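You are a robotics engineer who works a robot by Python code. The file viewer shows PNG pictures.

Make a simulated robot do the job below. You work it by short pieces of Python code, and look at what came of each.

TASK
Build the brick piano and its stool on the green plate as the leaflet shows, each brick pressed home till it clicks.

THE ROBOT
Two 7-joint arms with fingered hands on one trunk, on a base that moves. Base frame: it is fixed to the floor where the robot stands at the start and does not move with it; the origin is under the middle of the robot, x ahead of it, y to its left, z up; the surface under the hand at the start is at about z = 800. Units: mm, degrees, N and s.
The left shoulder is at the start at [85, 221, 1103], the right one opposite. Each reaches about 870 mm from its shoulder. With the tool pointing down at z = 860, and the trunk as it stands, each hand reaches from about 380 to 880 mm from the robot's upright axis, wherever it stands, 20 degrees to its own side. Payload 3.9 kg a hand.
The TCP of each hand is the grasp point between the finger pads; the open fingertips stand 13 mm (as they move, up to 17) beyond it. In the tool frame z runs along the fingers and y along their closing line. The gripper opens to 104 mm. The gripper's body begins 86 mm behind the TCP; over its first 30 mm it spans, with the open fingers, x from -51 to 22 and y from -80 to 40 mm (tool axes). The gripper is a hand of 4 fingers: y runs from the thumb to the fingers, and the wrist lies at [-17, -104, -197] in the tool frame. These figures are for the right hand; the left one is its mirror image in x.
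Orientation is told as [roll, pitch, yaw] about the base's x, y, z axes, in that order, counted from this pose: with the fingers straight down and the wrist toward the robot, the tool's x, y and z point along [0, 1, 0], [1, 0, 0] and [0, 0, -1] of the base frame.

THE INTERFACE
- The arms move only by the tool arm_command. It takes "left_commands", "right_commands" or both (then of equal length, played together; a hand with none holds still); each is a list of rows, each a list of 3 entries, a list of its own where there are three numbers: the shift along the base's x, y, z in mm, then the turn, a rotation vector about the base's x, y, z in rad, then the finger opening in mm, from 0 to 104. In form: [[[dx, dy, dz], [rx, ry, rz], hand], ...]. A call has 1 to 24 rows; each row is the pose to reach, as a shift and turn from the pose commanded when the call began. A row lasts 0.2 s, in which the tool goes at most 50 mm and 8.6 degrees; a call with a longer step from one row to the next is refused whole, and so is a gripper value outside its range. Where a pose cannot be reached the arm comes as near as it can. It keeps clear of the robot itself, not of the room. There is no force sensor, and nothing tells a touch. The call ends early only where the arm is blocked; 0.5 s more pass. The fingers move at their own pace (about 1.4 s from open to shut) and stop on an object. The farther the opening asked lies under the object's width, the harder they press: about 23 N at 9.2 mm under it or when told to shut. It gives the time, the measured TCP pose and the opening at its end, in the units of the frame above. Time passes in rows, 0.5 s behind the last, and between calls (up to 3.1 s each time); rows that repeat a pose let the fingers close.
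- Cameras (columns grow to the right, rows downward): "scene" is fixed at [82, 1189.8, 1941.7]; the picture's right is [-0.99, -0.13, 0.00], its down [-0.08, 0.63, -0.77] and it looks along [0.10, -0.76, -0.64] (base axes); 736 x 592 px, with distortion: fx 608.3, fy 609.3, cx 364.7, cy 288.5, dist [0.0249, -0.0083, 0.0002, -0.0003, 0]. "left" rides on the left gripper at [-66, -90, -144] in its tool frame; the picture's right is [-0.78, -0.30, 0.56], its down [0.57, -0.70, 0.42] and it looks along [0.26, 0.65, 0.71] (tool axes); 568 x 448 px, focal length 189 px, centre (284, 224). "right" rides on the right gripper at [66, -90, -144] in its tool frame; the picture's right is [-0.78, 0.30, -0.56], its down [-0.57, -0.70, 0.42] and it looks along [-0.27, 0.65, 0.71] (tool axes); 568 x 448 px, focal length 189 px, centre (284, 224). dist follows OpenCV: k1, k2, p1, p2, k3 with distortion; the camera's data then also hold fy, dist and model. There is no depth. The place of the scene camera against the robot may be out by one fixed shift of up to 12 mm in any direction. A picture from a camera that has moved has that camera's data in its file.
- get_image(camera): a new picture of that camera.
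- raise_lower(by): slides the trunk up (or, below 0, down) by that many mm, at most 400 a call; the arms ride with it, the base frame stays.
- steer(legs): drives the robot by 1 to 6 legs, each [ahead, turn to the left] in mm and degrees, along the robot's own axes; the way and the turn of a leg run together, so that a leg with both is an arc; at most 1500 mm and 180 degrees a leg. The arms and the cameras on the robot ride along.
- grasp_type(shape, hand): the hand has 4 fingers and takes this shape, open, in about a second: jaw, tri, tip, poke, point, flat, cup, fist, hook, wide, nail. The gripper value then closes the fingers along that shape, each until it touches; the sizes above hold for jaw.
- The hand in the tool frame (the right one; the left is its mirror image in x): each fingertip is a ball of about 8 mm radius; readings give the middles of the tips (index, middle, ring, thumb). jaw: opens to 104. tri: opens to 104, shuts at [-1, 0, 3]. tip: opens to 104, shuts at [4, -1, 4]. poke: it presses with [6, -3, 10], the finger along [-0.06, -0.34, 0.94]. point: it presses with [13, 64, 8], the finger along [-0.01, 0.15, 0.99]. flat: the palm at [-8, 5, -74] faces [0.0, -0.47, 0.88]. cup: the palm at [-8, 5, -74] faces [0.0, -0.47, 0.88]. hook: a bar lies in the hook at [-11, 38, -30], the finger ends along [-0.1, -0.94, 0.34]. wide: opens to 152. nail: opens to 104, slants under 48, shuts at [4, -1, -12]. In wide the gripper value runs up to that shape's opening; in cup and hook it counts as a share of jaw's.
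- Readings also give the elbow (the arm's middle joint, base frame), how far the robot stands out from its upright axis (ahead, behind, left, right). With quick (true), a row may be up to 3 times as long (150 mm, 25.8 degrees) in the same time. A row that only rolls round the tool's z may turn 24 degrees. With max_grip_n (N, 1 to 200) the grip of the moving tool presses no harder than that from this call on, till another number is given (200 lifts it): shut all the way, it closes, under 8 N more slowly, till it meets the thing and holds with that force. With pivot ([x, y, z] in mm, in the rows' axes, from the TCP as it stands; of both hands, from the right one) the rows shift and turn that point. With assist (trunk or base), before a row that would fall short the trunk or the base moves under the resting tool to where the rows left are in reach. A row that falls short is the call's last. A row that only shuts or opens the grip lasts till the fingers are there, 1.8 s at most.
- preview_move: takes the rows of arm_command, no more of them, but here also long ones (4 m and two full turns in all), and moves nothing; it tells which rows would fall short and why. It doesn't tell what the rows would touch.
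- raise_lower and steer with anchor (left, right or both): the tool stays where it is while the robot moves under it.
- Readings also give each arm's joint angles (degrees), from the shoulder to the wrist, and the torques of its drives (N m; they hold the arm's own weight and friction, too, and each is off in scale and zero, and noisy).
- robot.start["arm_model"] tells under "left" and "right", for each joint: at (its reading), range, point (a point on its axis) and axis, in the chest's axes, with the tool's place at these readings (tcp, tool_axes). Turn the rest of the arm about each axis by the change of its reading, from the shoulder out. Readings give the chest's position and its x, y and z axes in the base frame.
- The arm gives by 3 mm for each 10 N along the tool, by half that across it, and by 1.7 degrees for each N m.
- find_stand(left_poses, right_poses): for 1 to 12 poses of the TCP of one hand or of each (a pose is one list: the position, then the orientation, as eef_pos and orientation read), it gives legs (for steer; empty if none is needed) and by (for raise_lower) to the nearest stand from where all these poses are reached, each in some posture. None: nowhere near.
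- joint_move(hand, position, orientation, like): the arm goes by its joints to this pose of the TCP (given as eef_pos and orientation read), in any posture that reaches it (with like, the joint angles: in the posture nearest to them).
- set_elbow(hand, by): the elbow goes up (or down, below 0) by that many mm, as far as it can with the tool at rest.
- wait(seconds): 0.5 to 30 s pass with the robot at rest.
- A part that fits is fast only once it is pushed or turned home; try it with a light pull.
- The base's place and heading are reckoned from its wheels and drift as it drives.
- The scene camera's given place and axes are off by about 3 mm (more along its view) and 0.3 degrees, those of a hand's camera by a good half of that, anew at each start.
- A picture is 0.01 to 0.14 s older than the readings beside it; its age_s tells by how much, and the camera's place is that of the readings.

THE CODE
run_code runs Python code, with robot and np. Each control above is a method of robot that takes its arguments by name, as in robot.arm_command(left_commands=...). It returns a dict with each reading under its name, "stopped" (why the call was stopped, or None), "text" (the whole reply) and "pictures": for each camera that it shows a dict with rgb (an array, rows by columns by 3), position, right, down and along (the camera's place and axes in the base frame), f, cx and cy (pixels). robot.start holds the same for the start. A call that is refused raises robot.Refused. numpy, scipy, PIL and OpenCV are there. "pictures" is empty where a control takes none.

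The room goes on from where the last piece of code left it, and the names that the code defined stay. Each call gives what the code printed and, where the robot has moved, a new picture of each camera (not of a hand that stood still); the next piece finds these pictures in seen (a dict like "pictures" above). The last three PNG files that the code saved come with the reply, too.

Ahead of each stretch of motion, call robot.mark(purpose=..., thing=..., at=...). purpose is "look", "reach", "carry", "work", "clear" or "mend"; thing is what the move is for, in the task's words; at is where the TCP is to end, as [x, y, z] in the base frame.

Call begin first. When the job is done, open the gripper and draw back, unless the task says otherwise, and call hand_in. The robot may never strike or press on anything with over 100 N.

Request:
begin()

```text
The code runs in /workdir/runs/start0.
time: 0.0
left_eef_pos: [552.9, 190.6, 1024.6]
left_orientation: [0.1, 0.0, -0.1]
left_width: 103.8
left_shape: jaw
left_fingertips: [[-12.3, 59.0, 3.4], [10.4, 60.5, 4.3], [35.6, 59.9, -0.1], [0.4, -60.0, 0.6]]
left_joint angles: [45.6, 58.4, -22.7, 126.7, 54.2, -100.4, 55.0]
left_joint torques: [13.88, 4.49, 6.81, 1.25, -1.76, 0.55, 0.12]
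left_elbow: [261.7, 436.2, 1027.7]
right_eef_pos: [531.2, -290.0, 1127.5]
right_orientation: [0.0, 0.0, 0.0]
right_width: 103.5
right_shape: jaw
right_fingertips: [[12.5, 59.1, 3.5], [-10.6, 60.1, 4.2], [-35.2, 59.5, 0.2], [0.6, -60.3, 0.6]]
right_joint angles: [47.5, 77.4, -8.0, 120.8, 77.0, -99.1, 44.9]
right_joint torques: [11.76, 7.13, 8.63, -1.33, -1.15, 0.56, 0.0]
right_elbow: [214.1, -483.2, 1102.7]
trunk travel left (down, up): [-550.0, 390.0]
robot x, y, heading: [-2.7, -1.4, 0.2]
stands out: [631.0, 235.0, 512.0, 559.0]
chest position: [0.3, -0.4, 1097.8]
chest axes: [[1.0, 0.0, -0.0002], [0.0, 1.0, 0.0], [0.0002, 0.0, 1.0]]
at 0 s; pictures: scene, right, left
```

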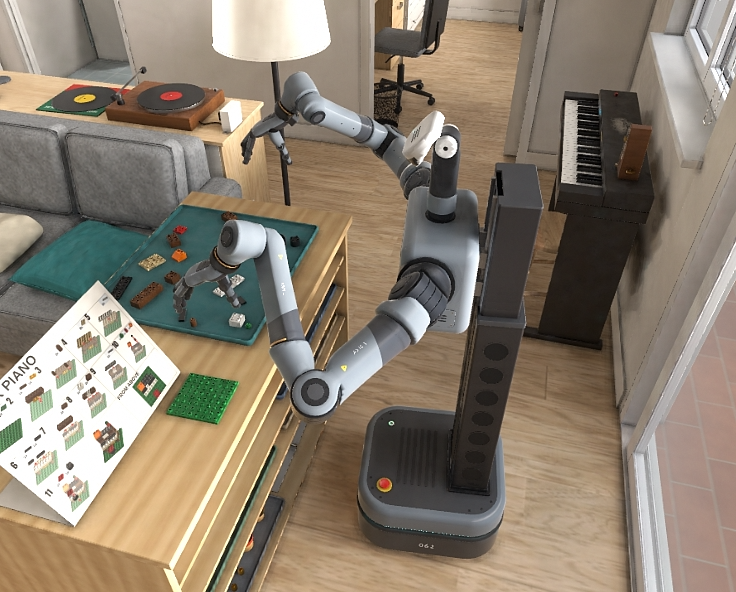

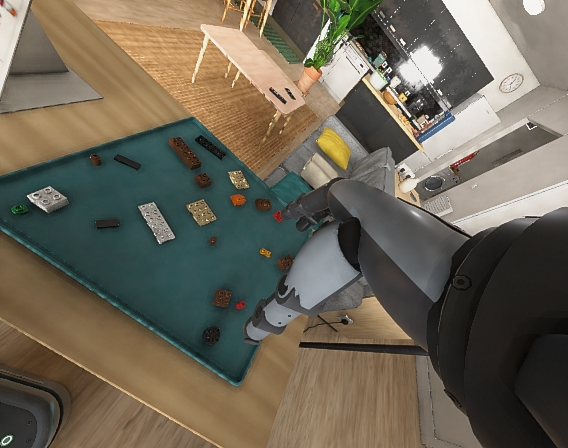

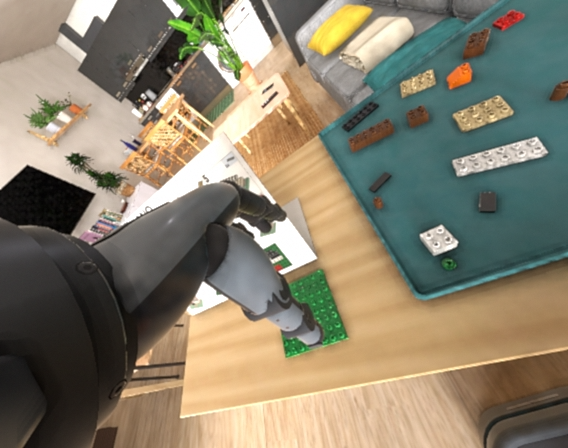

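```python
from PIL import Image
import cv2, os
print(os.getcwd())
S=robot.start
print(S.keys())
for k,p in S['pictures'].items():
    print(k,{a:(b if a!='rgb' else b.shape) for a,b in p.items()})
def crop(img,box,s,name):
    im=Image.fromarray(img).crop(box); im=im.resize((int(im.width*s),int(im.height*s)),Image.LANCZOS); im.save(name)
sc=S['pictures']['scene']['rgb']
crop(sc,(0,270,250,540),5,'a.png')
crop(sc,(90,190,340,360),5,'b.png')
print(S['arm_model'])
```

```text
/workdir/runs/start0
dict_keys(['stopped', 'text', 'time', 'left_eef_pos', 'left_orientation', 'left_width', 'left_shape', 'left_fingertips', 'left_joint angles', 'left_joint torques', 'left_elbow', 'right_eef_pos', 'right_orientation', 'right_width', 'right_shape', 'right_fingertips', 'right_joint angles', 'right_joint torques', 'right_elbow', 'trunk travel left (down, up)', 'robot x, y, heading', 'stands out', 'chest position', 'chest axes', 'pictures', 'arm_model'])
scene {'position': array([  82. , 1189.8, 1941.7]), 'right': array([-0.9915, -0.1301,  0.    ]), 'down': array([-0.0833,  0.6346, -0.7684]), 'along': array([ 0.1   , -0.7618, -0.64  ]), 'f': 608.3, 'cx': 364.7, 'cy': 288.5, 'fy': 609.3, 'dist': array([ 0.0249, -0.0083,  0.0002, -0.0003,  0.    ]), 'model': 'radial', 'age_s': 0.03, 'rgb': (592, 736, 3)}
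right {'position': array([ 442.7, -225. , 1269.6]), 'right': array([ 0.296 , -0.7762,  0.5568]), 'down': array([-0.7008, -0.5726, -0.4255]), 'along': array([ 0.649 , -0.2642, -0.7134]), 'f': 188.8, 'cx': 284.0, 'cy': 224.0, 'age_s': 0.04, 'rgb': (448, 568, 3)}
left {'position': array([ 462.8,  124.9, 1166.7]), 'right': array([-0.2965, -0.7751, -0.558 ]), 'down': array([-0.7013,  0.5732, -0.4239]), 'along': array([ 0.6484,  0.2655, -0.7135]), 'f': 188.8, 'cx': 284.0, 'cy': 224.0, 'age_s': 0.03, 'rgb': (448, 568, 3)}
{'left': {'at': [45.6, 58.4, -22.73, 126.69, 54.16, -100.38, 54.99], 'range': [[-66.0, 170.0], [-23.0, 147.0], [-147.0, 147.0], [2.0, 144.0], [-164.0, 164.0], [-115.0, 115.0], [-172.0, 172.0]], 'point': [[69.8, 153.6, 0.1], [84.5, 221.3, 6.0], [131.1, 289.4, -20.8], [264.6, 435.7, -72.0], [329.4, 359.2, -19.9], [449.0, 207.8, 122.5], [482.1, 207.8, 78.6]], 'axis': [[0.0001, -0.9553, -0.2955], [0.6996, -0.2111, 0.6827], [-0.5375, -0.785, 0.308], [0.164, -0.4556, -0.8749], [-0.3422, 0.8056, -0.4837], [-0.654, -0.5738, -0.493], [-0.602, 0.0, 0.7985]], 'slides': [False, False, False, False, False, False, False], 'tcp': [553.5, 191.0, -74.0], 'tool_axes': [[0.0, 1.0, -0.0001], [1.0, 0.0, 0.0002], [0.0002, -0.0001, -1.0]]}, 'right': {'at': [47.51, 77.45, -8.01, 120.78, 77.04, -99.09, 44.87], 'range': [[-66.0, 170.0], [-23.0, 147.0], [-147.0, 147.0], [2.0, 144.0], [-164.0, 164.0], [-115.0, 115.0], [-172.0, 172.0]], 'point': [[69.8, -153.5, 0.1], [85.0, -221.1, 6.5], [116.7, -301.6, 1.0], [213.3, -481.9, 6.0], [284.8, -425.7, 73.2], [427.1, -307.9, 226.1], [460.2, -307.9, 182.2]], 'axis': [[-0.0001, -0.9553, 0.2955], [-0.6754, -0.2179, -0.7045], [0.3658, -0.9285, -0.0634], [-0.54, -0.2673, 0.7981], [0.464, 0.6966, 0.5472], [0.5632, -0.7088, 0.4247], [0.6018, -0.0003,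 -0.7986]], 'slides': [False, False, False, False, False, False, False], 'tcp': [531.5, -291.2, 29.6], 'tool_axes': [[0.0003, 1.0, -0.0001], [1.0, -0.0003, 0.0], [0.0, -0.0001, -1.0]]}}
at 0 s; pictures: a.png, b.png
```

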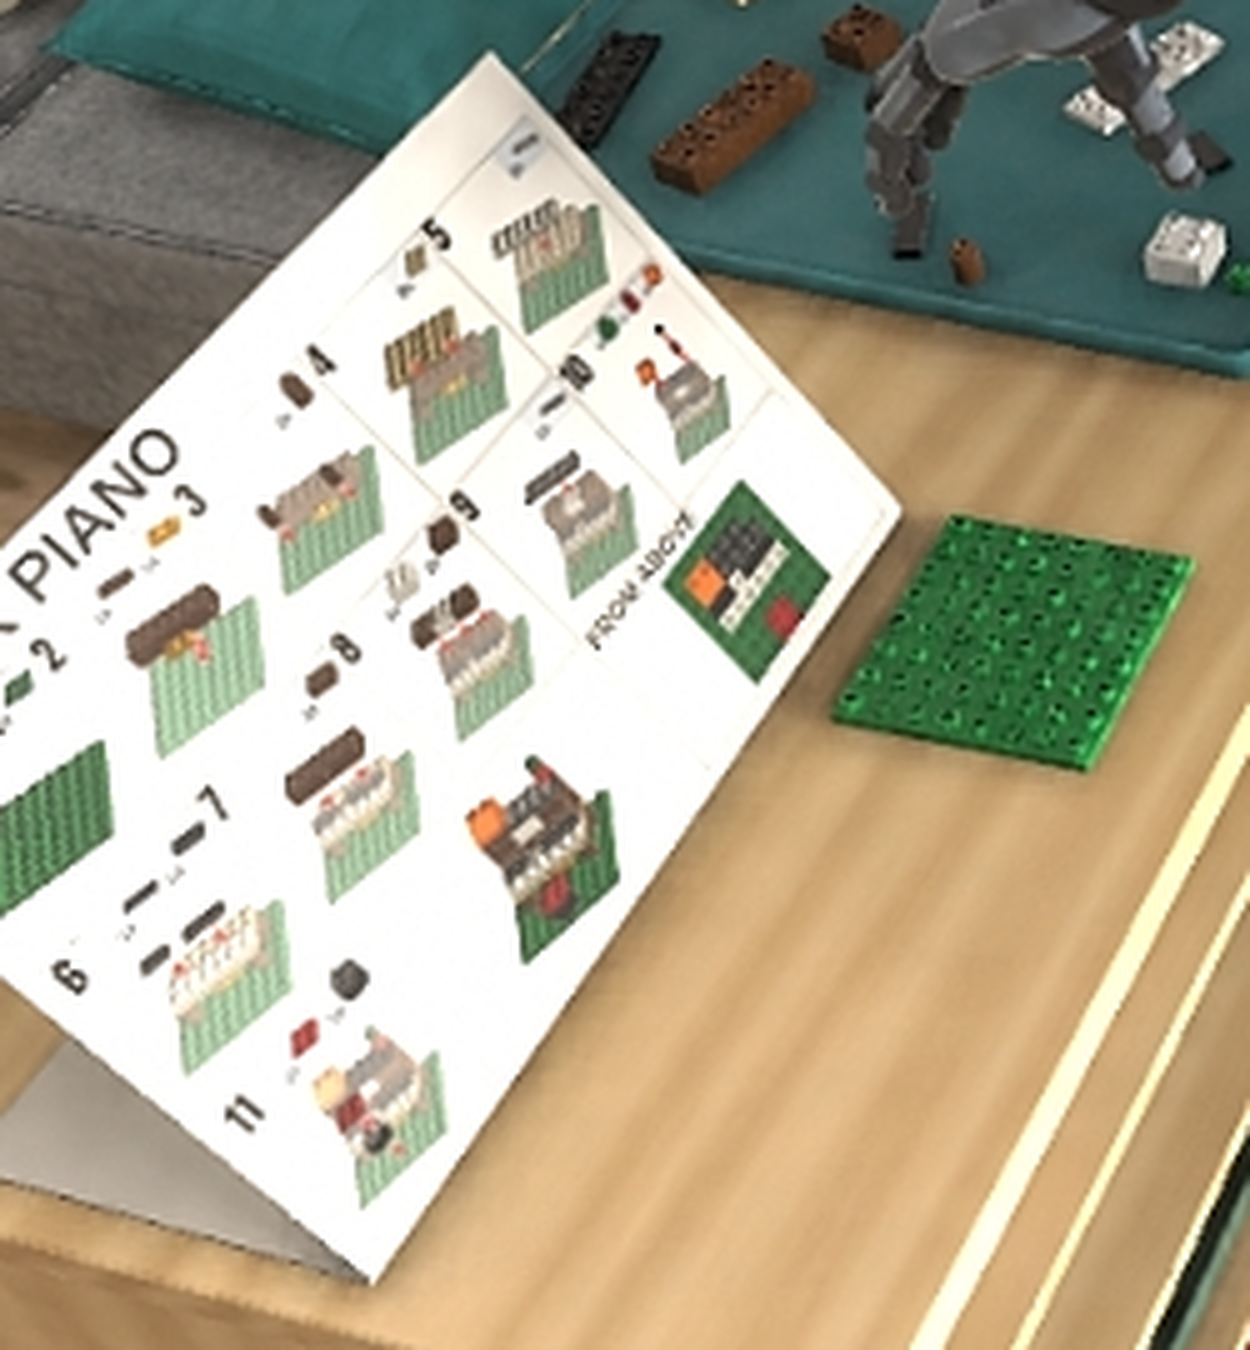

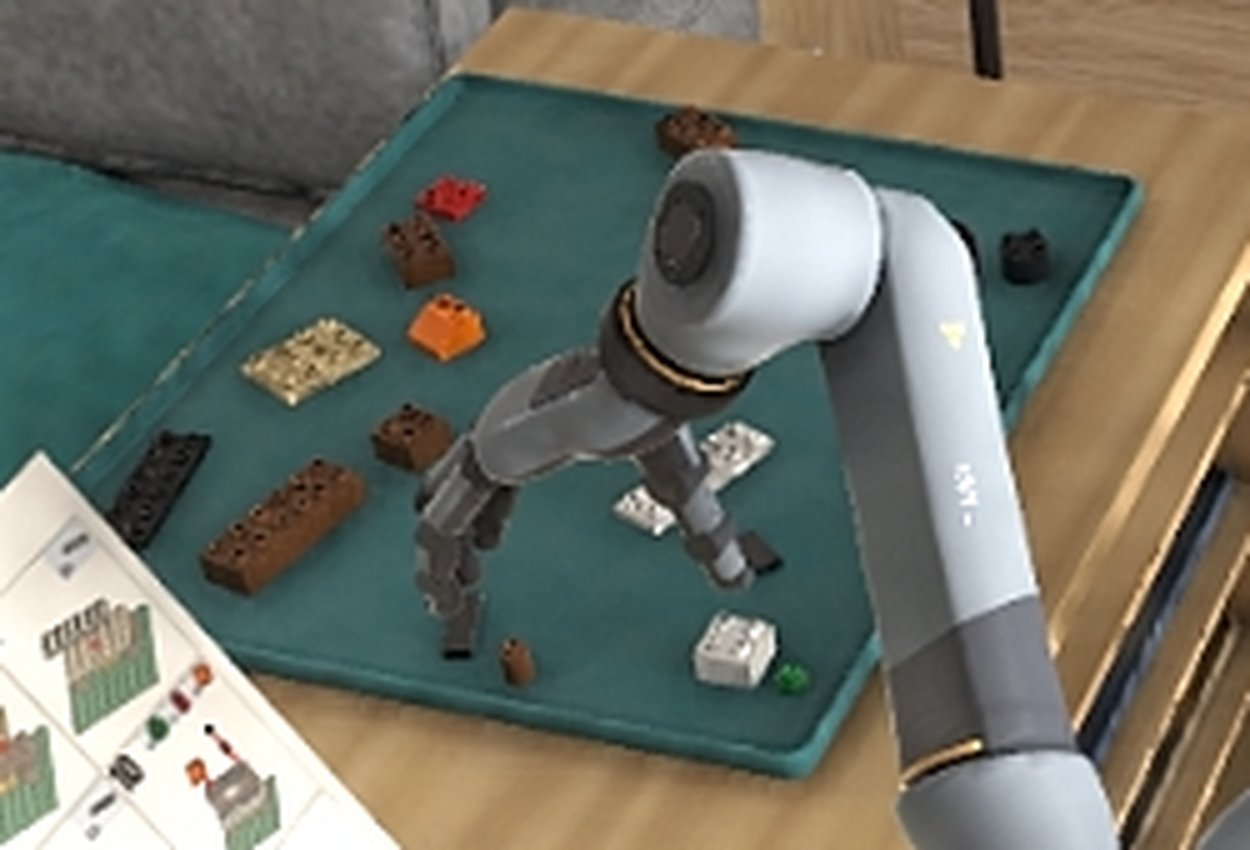

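```python
from scipy.spatial.transform import Rotation as Rot
np.set_printoptions(precision=2,suppress=True,linewidth=160)
def camR(c):
    R=np.array([c['right'],c['down'],c['along']],float)
    u,s,vt=np.linalg.svd(R); return u@vt
def proj(c,P):
    P=np.asarray(P,float); q=(P-c['position'])@camR(c).T
    x=q[...,0]/q[...,2]; y=q[...,1]/q[...,2]
    if 'dist' in c:
        k1,k2,p1,p2,k3=c['dist']; r2=x*x+y*y; d=1+k1*r2+k2*r2*r2+k3*r2**3
        x,y=x*d+2*p1*x*y+p2*(r2+2*x*x), y*d+p1*(r2+2*y*y)+2*p2*x*y
    return np.stack([c['f']*x+c['cx'],c.get('fy',c['f'])*y+c['cy']],-1)
def ray(c,uv):
    uv=np.asarray(uv,float)
    x=(uv[...,0]-c['cx'])/c['f']; y=(uv[...,1]-c['cy'])/c.get('fy',c['f'])
    if 'dist' in c:
        k1,k2,p1,p2,k3=c['dist']; x0,y0=x,y
        for _ in range(8):
            r2=x*x+y*y; d=1+k1*r2+k2*r2*r2+k3*r2**3
            x,y=(x0-2*p1*x*y-p2*(r2+2*x*x))/d,(y0-p1*(r2+2*y*y)-2*p2*x*y)/d
    d=np.stack([x,y,np.ones_like(x)],-1)@camR(c)
    return d/np.linalg.norm(d,axis=-1,keepdims=True)
def onz(c,uv,z):
    d=ray(c,uv); t=(z-c['position'][2])/d[...,2]
    return c['position']+d*t[...,None]
def tri(obs):
    A=np.zeros((3,3)); b=np.zeros(3)
    for c,uv in obs:
        d=ray(c,uv); M=np.eye(3)-np.outer(d,d); A+=M; b+=M@c['position']
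    P=np.linalg.solve(A,b)
    return P,[proj(c,P)-np.array(uv) for c,uv in obs]
def rect(c,O,U,V,w,h,s=2,interp=cv2.INTER_CUBIC):
    a,b=np.meshgrid(np.arange(int(w*s))/s,np.arange(int(h*s))/s)
    P=np.array(O,float)+a[...,None]*np.array(U,float)+b[...,None]*np.array(V,float)
    uv=proj(c,P).astype(np.float32)
    bad=((P-c['position'])@camR(c)[2])<=1
    uv[bad]=-10
    return cv2.remap(c['rgb'],uv[...,0],uv[...,1],interp)
def top(c,x0,x1,y0,y1,z,s=2,grid=50):
    # up = +x, left=+y
    im=rect(c,[x1,y1,z],[0,-1,0],[-1,0,0],y1-y0,x1-x0,s).copy()
    if grid:
        for x in range(int(np.ceil(x0/grid)*grid),int(x1)+1,grid):
            r=int((x1-x)*s); cv2.line(im,(0,r),(12,r),(255,255,0),1); cv2.putText(im,str(x),(14,r+4),0,0.45,(255,255,0),1)
        for y in range(int(np.ceil(y0/grid)*grid),int(y1)+1,grid):
            r=int((y1-y)*s); cv2.line(im,(r,0),(r,12),(255,255,0),1); cv2.putText(im,str(y),(r-12,26),0,0.45,(255,255,0),1)
    return im
def save(im,name): Image.fromarray(im).save(name)
P0=S['pictures']
cs,cl,cr=P0['scene'],P0['left'],P0['right']
# plate corners
for uv in [(190,373.5),(238.5,381.5),(217.5,423),(167,413)]: print(onz(cs,uv,806))
print(tri([(cs,(238.5,381.5)),(cl,(349,338))]))
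print(tri([(cs,(217.5,423)),(cl,(285,357))]))
print(tri([(cs,(249,327)),(cl,(449,264)),(cr,(19,209))]))
print('leaflet')
print(tri([(cs,(98,281)),(cl,(225,133))]))
print(tri([(cs,(180,373)),(cl,(317,259))]))
save(top(cs,380,950,-400,750,805,1.2),'a.png')
save(top(cl,380,950,-400,750,805,1.2),'b.png')
save(top(cr,380,950,-400,750,805,1.2),'c.png')
```

```text
[648.19 222.31 806.  ]
[520.95 232.41 806.  ]
[532.39 360.62 806.  ]
[658.16 347.68 806.  ]
(array([510.04, 233.91, 808.81]), [array([4.  , 0.12]), array([-4.35, -5.45])])
(array([523.93, 362.32, 808.16]), [array([3.19, 0.38]), array([-2.12, -3.86])])
(array([535.61,  47.3 , 813.93]), [array([3.73, 0.15]), array([-5.32, -3.38]), array([ 1.44, -1.34])])
leaflet
(array([ 823.26,  199.52, 1059.53]), [array([0.78, 2.11]), array([-1.02, -3.15])])
(array([665.41, 223.25, 800.83]), [array([3.59, 1.53]), array([-2.41, -3.7 ])])
at 0 s; pictures: a.png, b.png, c.png
```

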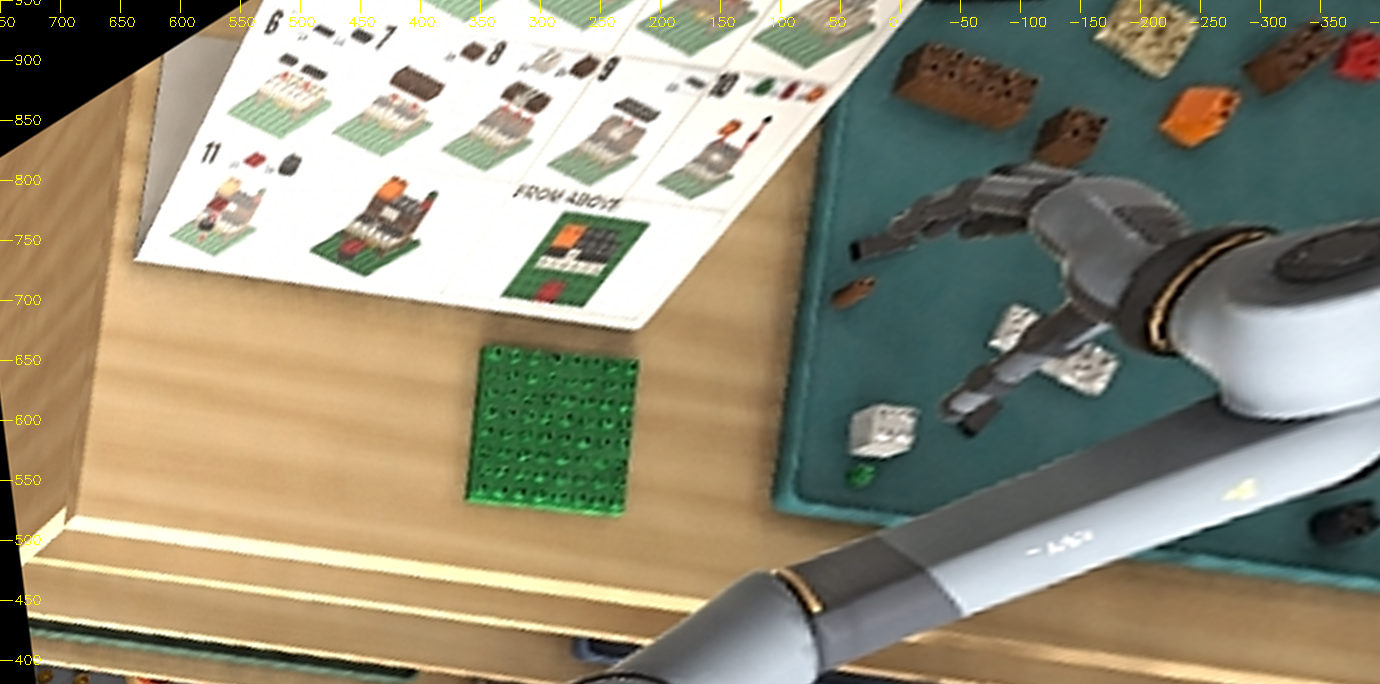

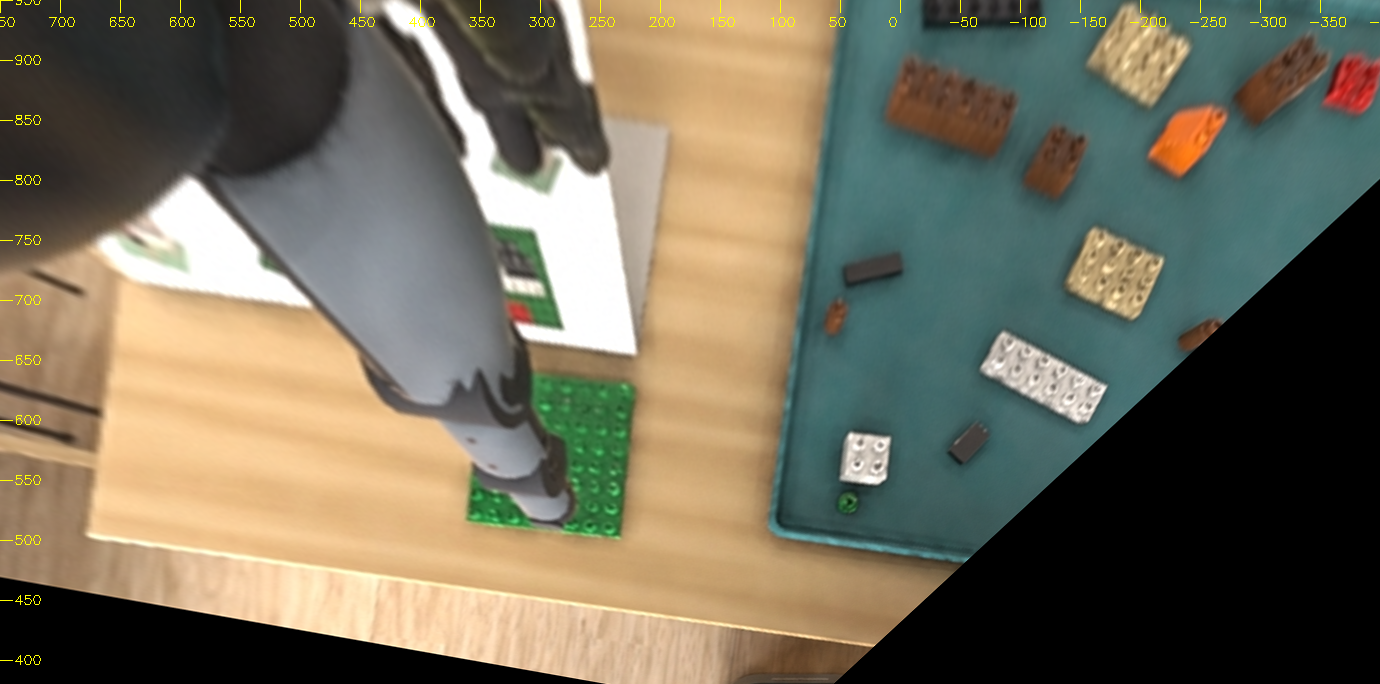

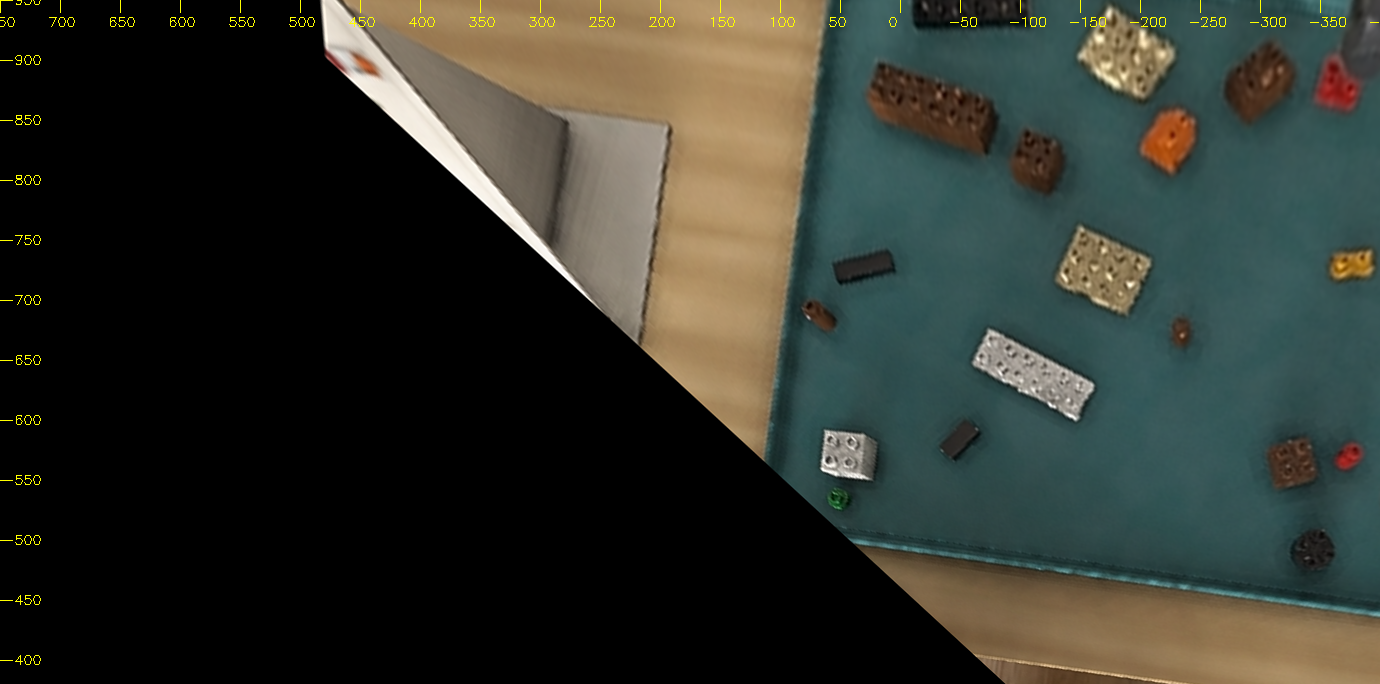

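```python
from scipy.optimize import least_squares
crop(cl['rgb'],(170,110,370,370),5,'b.png')
# leaflet corners in scene: TR, BR, BL
src=np.array([(97.8,280.2),(180.3,372.2),(74.6,526.3)])
BR=onz(cs,src[1],803); BL=onz(cs,src[2],803); print(BR,BL,np.linalg.norm(BR-BL))
U=(BR-BL)/np.linalg.norm(BR-BL)
d=ray(cs,src[0]); t=((BR-cs['position'])@U)/(d@U); TR=cs['position']+t*d; print(TR,np.linalg.norm(TR-BR))
V=(BR-TR)/np.linalg.norm(BR-TR); print(U,V)
W=np.linalg.norm(BR-BL);H=np.linalg.norm(TR-BR)
save(rect(cs,TR-U*W,U,V,W,H,3.5,cv2.INTER_LANCZOS4),'a.png')
for uv,z in [((358,500),150),((365,440),250),((360,490),250),((410,530),250),((505,490),250)]: print(onz(cs,uv,z))
crop(sc,(150,350,560,592),3,'c.png')
```

```text
[675.22 218.65 803.  ] [733.76 637.27 803.  ] 422.693755746856
[ 824.38  197.79 1066.55] 303.5482513517714
[-0.14 -0.99  0.  ] [-0.49  0.07 -0.87]
[244.21 120.2  150.  ]
[242.47 -40.91 250.  ]
[233.72 145.4  250.  ]
[ 70.36 255.55 250.  ]
[-212.19   86.12  250.  ]
at 0 s; pictures: b.png, a.png, c.png
```

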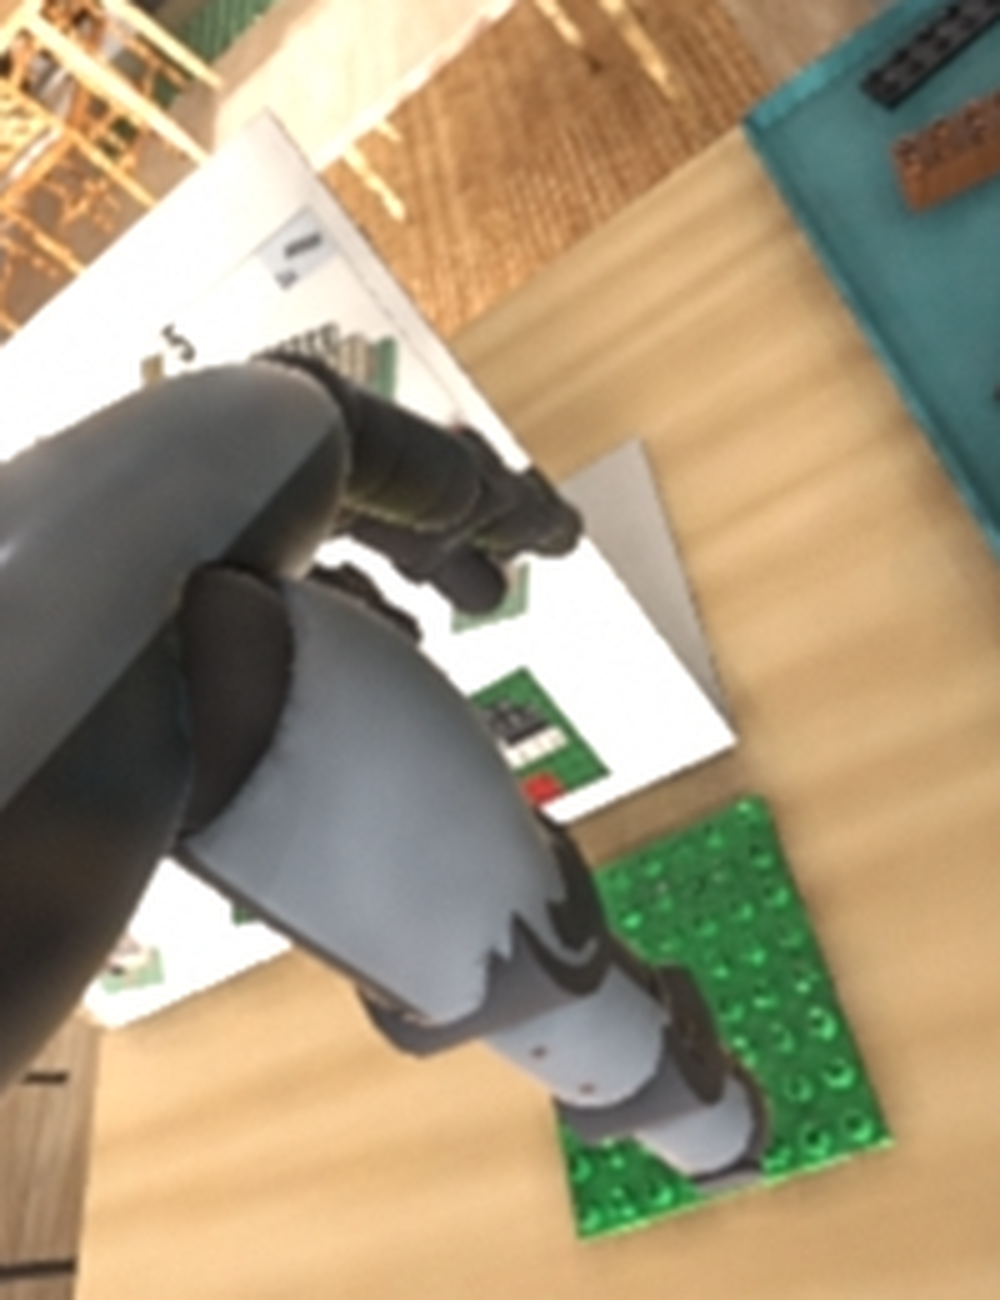

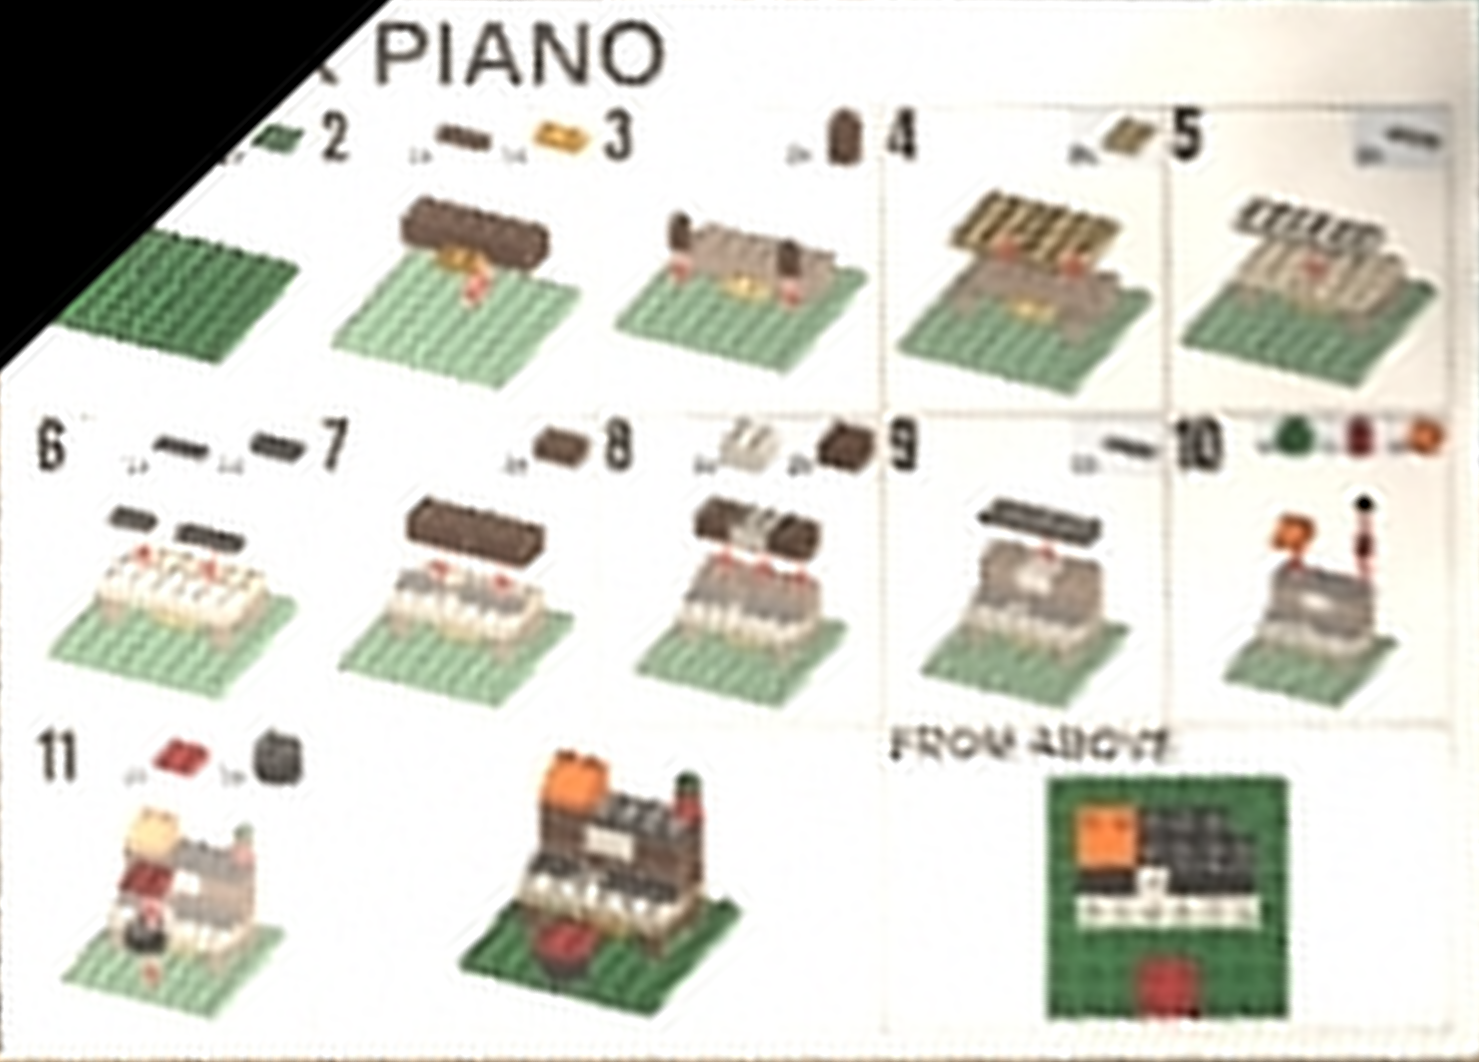

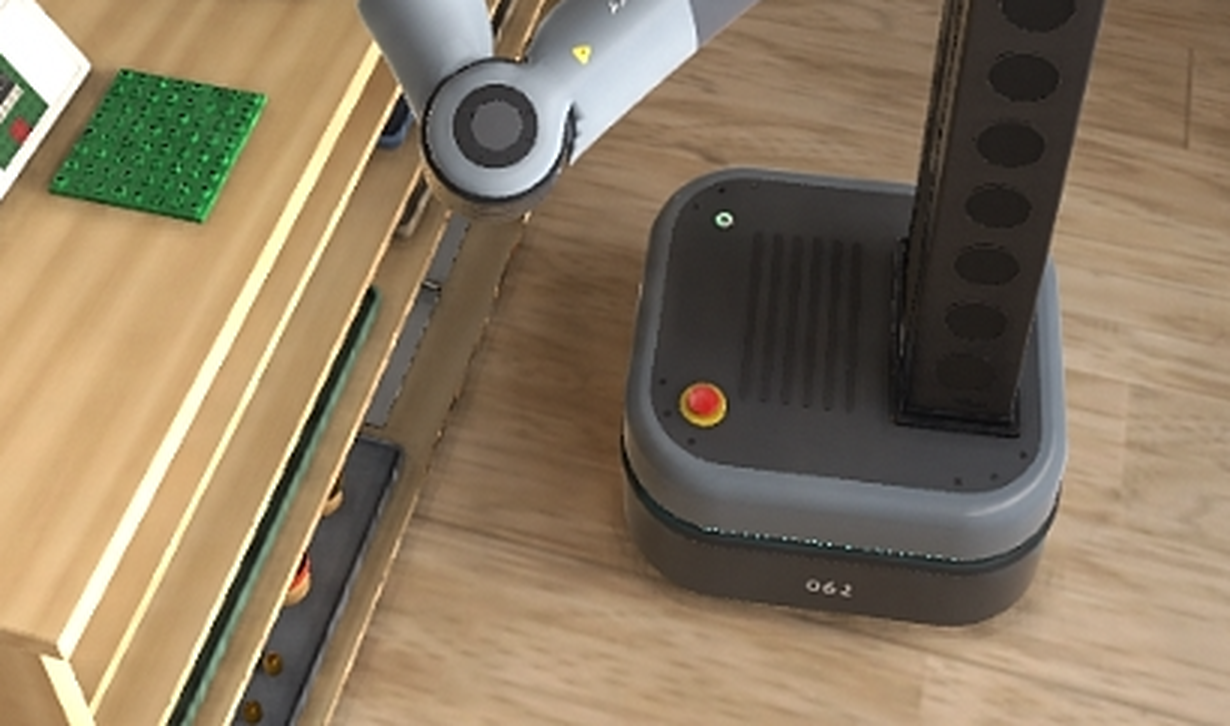

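```python
AM=S['arm_model']
R0=np.array([[0,1,0],[1,0,0],[0,0,-1.]]).T
def toolR(o): return Rot.from_euler('xyz',o,degrees=True).as_matrix()@R0
def ori_of(R): return Rot.from_matrix(R@R0.T).as_euler('xyz',degrees=True)
def rodr(a,t):
    K=np.array([[0,-a[2],a[1]],[a[2],0,-a[0]],[-a[1],a[0],0]]); return np.eye(3)+np.sin(t)*K+(1-np.cos(t))*K@K
def fk(h,q):
    m=AM[h]; R=np.eye(3); t=np.zeros(3); pts=[]; ax=[]
    for i in range(7):
        a=np.array(m['axis'][i]); a=a/np.linalg.norm(a); p=np.array(m['point'][i])
        pts.append(R@p+t); ax.append(R@a)
        Ri=rodr(a,np.radians(q[i]-m['at'][i])); ti=p-Ri@p
        t=R@ti+t; R=R@Ri
    return R@np.array(m['tcp'])+t, R@np.array(m['tool_axes']).T, np.array(pts), np.array(ax)
def ik(h,p,R,q0=None,n=120):
    m=AM[h]; rg=np.array(m['range']); q=np.array(m['at'] if q0 is None else q0,float)
    mid=rg.mean(1); hw=(rg[:,1]-rg[:,0])/2
    for it in range(n):
        pp,RR,pts,ax=fk(h,q)
        e=np.r_[(p-pp)/300,Rot.from_matrix(R@RR.T).as_rotvec()]
        J=np.vstack([np.cross(ax,pp-pts).T/300,ax.T])
        Jp=J.T@np.linalg.inv(J@J.T+1e-3*np.eye(6))
        g=-((q-mid)/hw)**5*0.15
        dq=Jp@e+((np.eye(7)-np.linalg.pinv(J)@J)@g if it<n-10 else 0)
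        s=np.abs(dq).max(); dq*=min(1,0.25/max(s,1e-9))
        q=np.clip(q+np.degrees(dq),rg[:,0],rg[:,1])
    pp,RR,pts,ax=fk(h,q)
    return q,np.linalg.norm(p-pp),np.degrees(np.linalg.norm(Rot.from_matrix(R@RR.T).as_rotvec())),np.min(np.minimum(q-rg[:,0],rg[:,1]-q)),pts
save(top(cr,420,1000,-560,120,808,2.2),'a.png')
poses={'plate0':(600,290,830,-5),'plate0L':(600,330,830,-5),'plate0hi':(600,290,940,-5),'plate90':(570,330,830,85),'stool':(525,295,820,85),
'b26':(855,-30,820,-22),'k26':(945,-65,815,2),'tanA':(900,-190,815,55),'tanB':(725,-170,815,68),'red':(880,-365,815,-10),'b23':(880,-300,820,35),'w26':(635,-115,815,-28),
'green':(533,45,815,45),'kround':(490,-343,820,45),'yel':(728,-375,815,95),'b23b':(750,-470,820,0),'t13':(725,25,815,10)}
import time
for (bx,by,bh,bz) in [(140,0,0,1098),(140,60,0,1098),(140,130,-5,1098),(140,130,-5,1180),(150,20,12,1130),(140,70,8,1150)]:
    Rb=rodr([0,0,1],np.radians(bh)); out=[]
    for k,(x,y,z,yaw) in poses.items():
        q,ep,er,mg,pts=ik('right',Rb.T@(np.array([x,y,z])-[bx,by,bz]),Rb.T@toolR([0,0,yaw]),n=60)
        out.append(f"{k}:{'X%.0f'%ep if ep>1 or er>1 else '%.0f/%.0f'%(mg,q[3])}")
    print((bx,by,bh,bz),' '.join(out))
```

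```text
(140, 0, 0, 1098) plate0:14/74 plate0L:4/58 plate0hi:21/78 plate90:22/76 stool:30/93 b26:36/70 k26:34/36 tanA:36/38 tanB:42/102 red:56/71 b23:54/61 w26:13/131 green:7/137 kround:2/142 yel:23/65 b23b:49/95 t13:39/105
(140, 60, 0, 1098) plate0:26/91 plate0L:18/80 plate0hi:30/95 plate90:33/91 stool:39/105 b26:36/77 k26:42/44 tanA:19/21 tanB:45/99 red:59/64 b23:48/50 w26:10/134 green:1/143 kround:11/133 yel:17/50 b23b:58/85 t13:33/111
(140, 130, -5, 1098) plate0:26/102 plate0L:26/93 plate0hi:30/107 plate90:39/100 stool:31/113 b26:40/76 k26:28/30 tanA:X36 tanB:41/88 red:37/39 b23:X21 w26:13/131 green:0/144 kround:24/120 yel:X28 b23b:57/65 t13:33/111
(140, 130, -5, 1180) plate0:25/93 plate0L:21/84 plate0hi:27/104 plate90:35/93 stool:38/106 b26:48/66 k26:X22 tanA:X56 tanB:46/82 red:X12 b23:X38 w26:22/122 green:9/135 kround:30/114 yel:X43 b23b:53/55 t13:41/103
(150, 20, 12, 1130) plate0:22/91 plate0L:24/80 plate0hi:26/98 plate90:40/94 stool:37/107 b26:33/89 k26:56/66 tanA:50/64 tanB:33/111 red:60/81 b23:56/74 w26:6/138 green:X2 kround:3/141 yel:24/72 b23b:47/97 t13:27/117
(140, 70, 8, 1150) plate0:21/96 plate0L:23/86 plate0hi:26/104 plate90:42/97 stool:34/110 b26:38/83 k26:54/56 tanA:40/42 tanB:43/101 red:64/66 b23:53/55 w26:11/133 green:1/143 kround:14/130 yel:19/50 b23b:61/83 t13:30/114
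at 0 s; pictures: a.png
```

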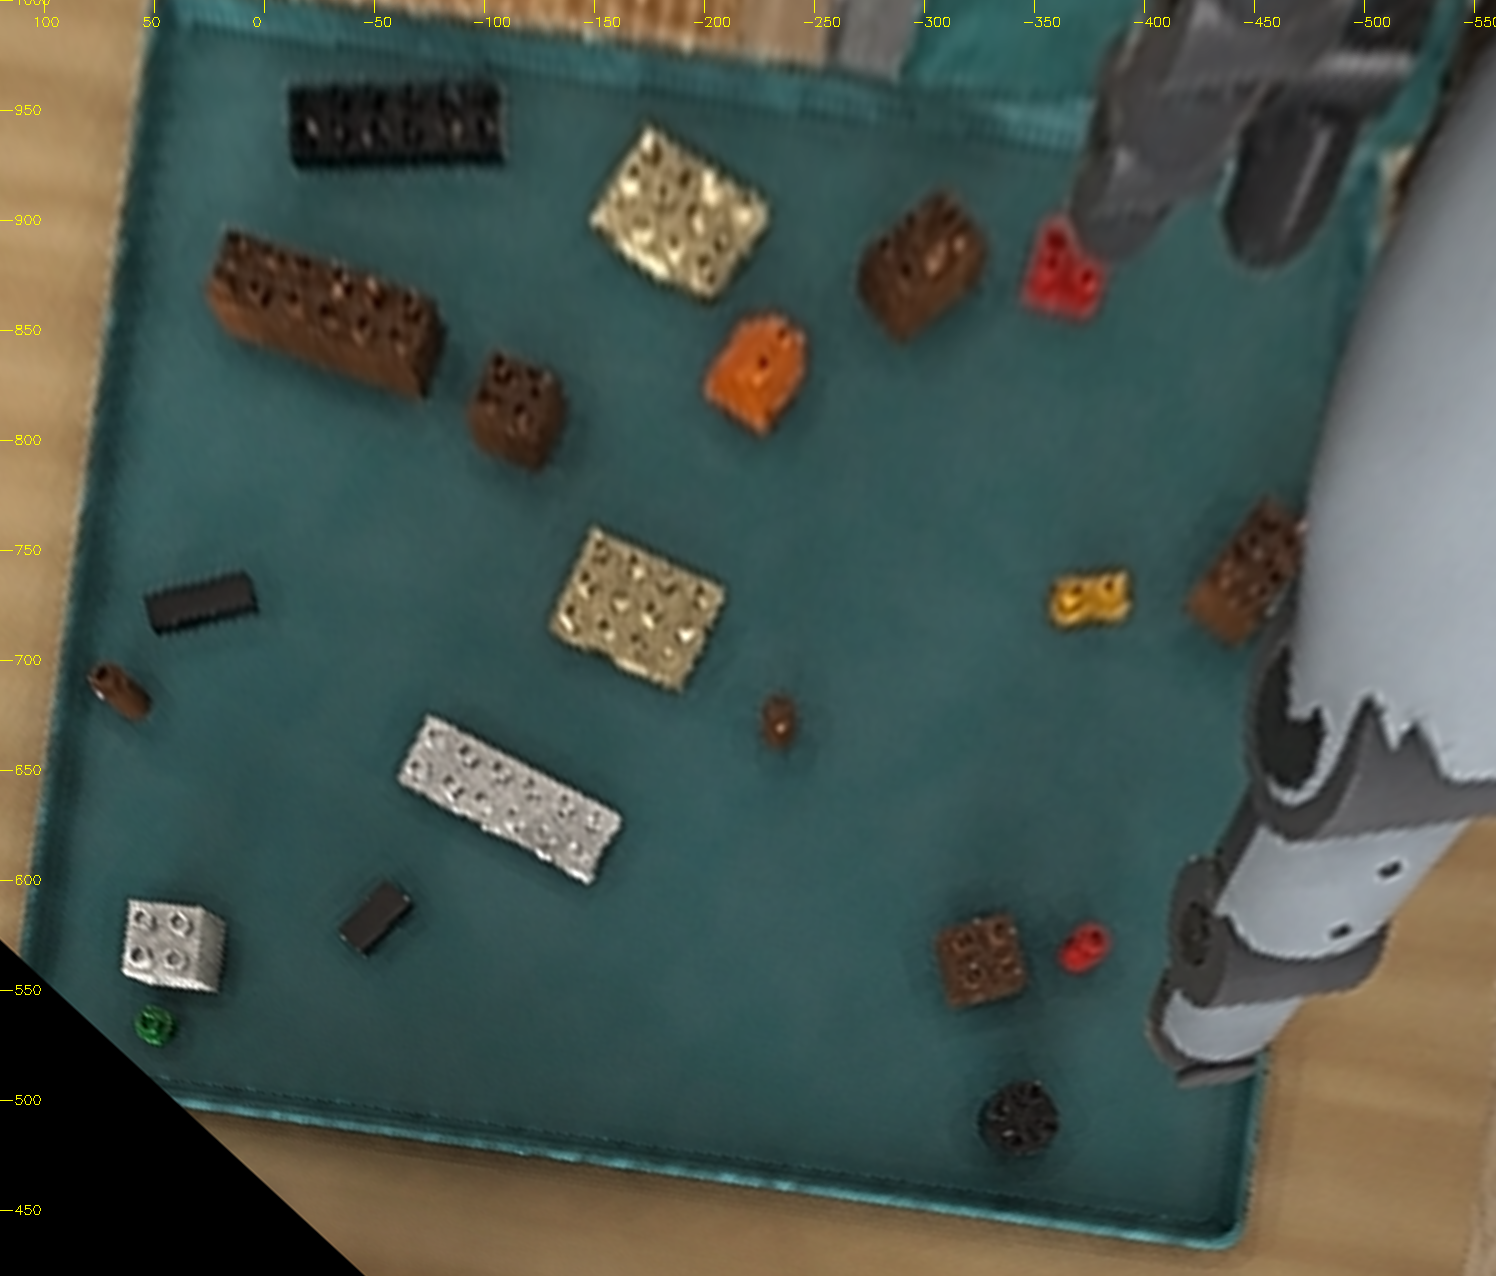

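```python
def draw(c,segs,col=(255,0,0),s=1,box=None,im=None):
    if im is None:
        im=Image.fromarray(c['rgb'])
        if box is None: box=(0,0,im.width,im.height)
        im=im.crop(box); im=np.array(im.resize((int(im.width*s),int(im.height*s)),Image.BICUBIC))
    for sg in segs:
        uv=(proj(c,np.array(sg,float))+0.5-np.array(box[:2]))*s-0.5
        cv2.polylines(im,[np.round(uv*16).astype(np.int32)],False,col,1,cv2.LINE_AA,4)
    return im
def rr(hw,r,z):
    P=[]
    for k,(sx,sy) in enumerate([(1,1),(-1,1),(-1,-1),(1,-1)]):
        for a in np.linspace(k*90,k*90+90,8): P.append([sx*(hw-r)+r*np.cos(np.radians(a))+12,sy*(hw-r)+r*np.sin(np.radians(a)),z])
    return P+[P[0]]
fr=lambda z:[[422+0.14*y,y,z] for y in np.linspace(-450,670,20)]
save(draw(cs,[rr(235,120,150),rr(235,120,40),fr(800),fr(0),fr(100)],s=3,box=(150,200,560,592)),'a.png')
poses['k26']=(943,-60,815,2); poses['green']=(533,47,815,85); poses['b23']=(878,-298,820,50); poses['b23b']=(735,-445,820,55); poses['kround']=(490,-343,820,60); poses['w22']=(567,35,820,85)
for (bx,by,bh,bz) in [(125,0,0,1098),(120,6,6,1130),(115,12,12,1130),(125,50,0,1130),(120,50,8,1130),(125,70,0,1130)]:
    Rb=rodr([0,0,1],np.radians(bh)); out=[]
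    for k,(x,y,z,yaw) in poses.items():
        q,ep,er,mg,pts=ik('right',Rb.T@(np.array([x,y,z])-[bx,by,bz]),Rb.T@toolR([0,0,yaw]),n=60)
        out.append(f"{k}:{'X%.0f'%ep if ep>1 or er>1 else '%.0f/%.0f'%(mg,q[3])}")
    print((bx,by,bh,bz),' '.join(out))
L=[[x,y,z,0,0,yaw] for k,(x,y,z,yaw) in poses.items() if k in('plate0','plate0L','plate90','k26','tanA','red','b23','green','kround','yel','w26')]
print(robot.find_stand(right_poses=L))
```

```text
(125, 0, 0, 1098) plate0:14/71 plate0L:3/54 plate0hi:20/76 plate90:22/73 stool:29/90 b26:38/65 k26:X4 tanA:X8 tanB:46/98 red:57/65 b23:31/33 w26:16/128 green:16/128 kround:10/134 yel:21/59 b23b:38/71 t13:41/102 w22:21/123
(120, 6, 6, 1130) plate0:21/76 plate0L:11/62 plate0hi:28/83 plate90:29/79 stool:36/94 b26:38/70 k26:34/36 tanA:28/30 tanB:44/100 red:60/67 b23:38/40 w26:16/128 green:14/130 kround:11/133 yel:23/60 b23b:39/70 t13:40/104 w22:19/125
(115, 12, 12, 1130) plate0:24/84 plate0L:22/71 plate0hi:26/91 plate90:38/86 stool:43/101 b26:36/78 k26:48/50 tanA:43/45 tanB:41/103 red:60/71 b23:46/48 w26:12/132 green:10/134 kround:11/133 yel:22/62 b23b:37/70 t13:34/110 w22:14/130
(125, 50, 0, 1130) plate0:22/82 plate0L:14/71 plate0hi:29/90 plate90:29/83 stool:36/99 b26:41/68 k26:19/21 tanA:X22 tanB:48/94 red:53/55 b23:X19 w26:17/127 green:14/130 kround:19/125 yel:18/38 b23b:35/54 t13:40/104 w22:20/124
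(120, 50, 8, 1130) plate0:24/90 plate0L:24/79 plate0hi:27/97 plate90:39/91 stool:39/105 b26:38/78 k26:45/47 tanA:25/27 tanB:45/99 red:62/64 b23:24/26 w26:12/132 green:9/135 kround:17/127 yel:19/49 b23b:35/59 t13:34/110 w22:14/130
(125, 70, 0, 1130) plate0:26/88 plate0L:18/77 plate0hi:29/95 plate90:33/88 stool:40/102 b26:41/70 k26:22/24 tanA:X26 tanB:47/92 red:50/52 b23:X26 w26:16/128 green:13/131 kround:22/122 yel:X1 b23b:33/45 t13:38/106 w22:19/125
{'stopped': None, 'text': 'legs: [[0.0, -63.4], [167.7, 0.0], [0.0, 123.4]]\nby: -100.0', 'legs': [[0.0, -63.4], [167.7, 0.0], [0.0, 123.4]], 'by': -100.0, 'pictures': {}}
at 0 s; pictures: scene, a.png
```

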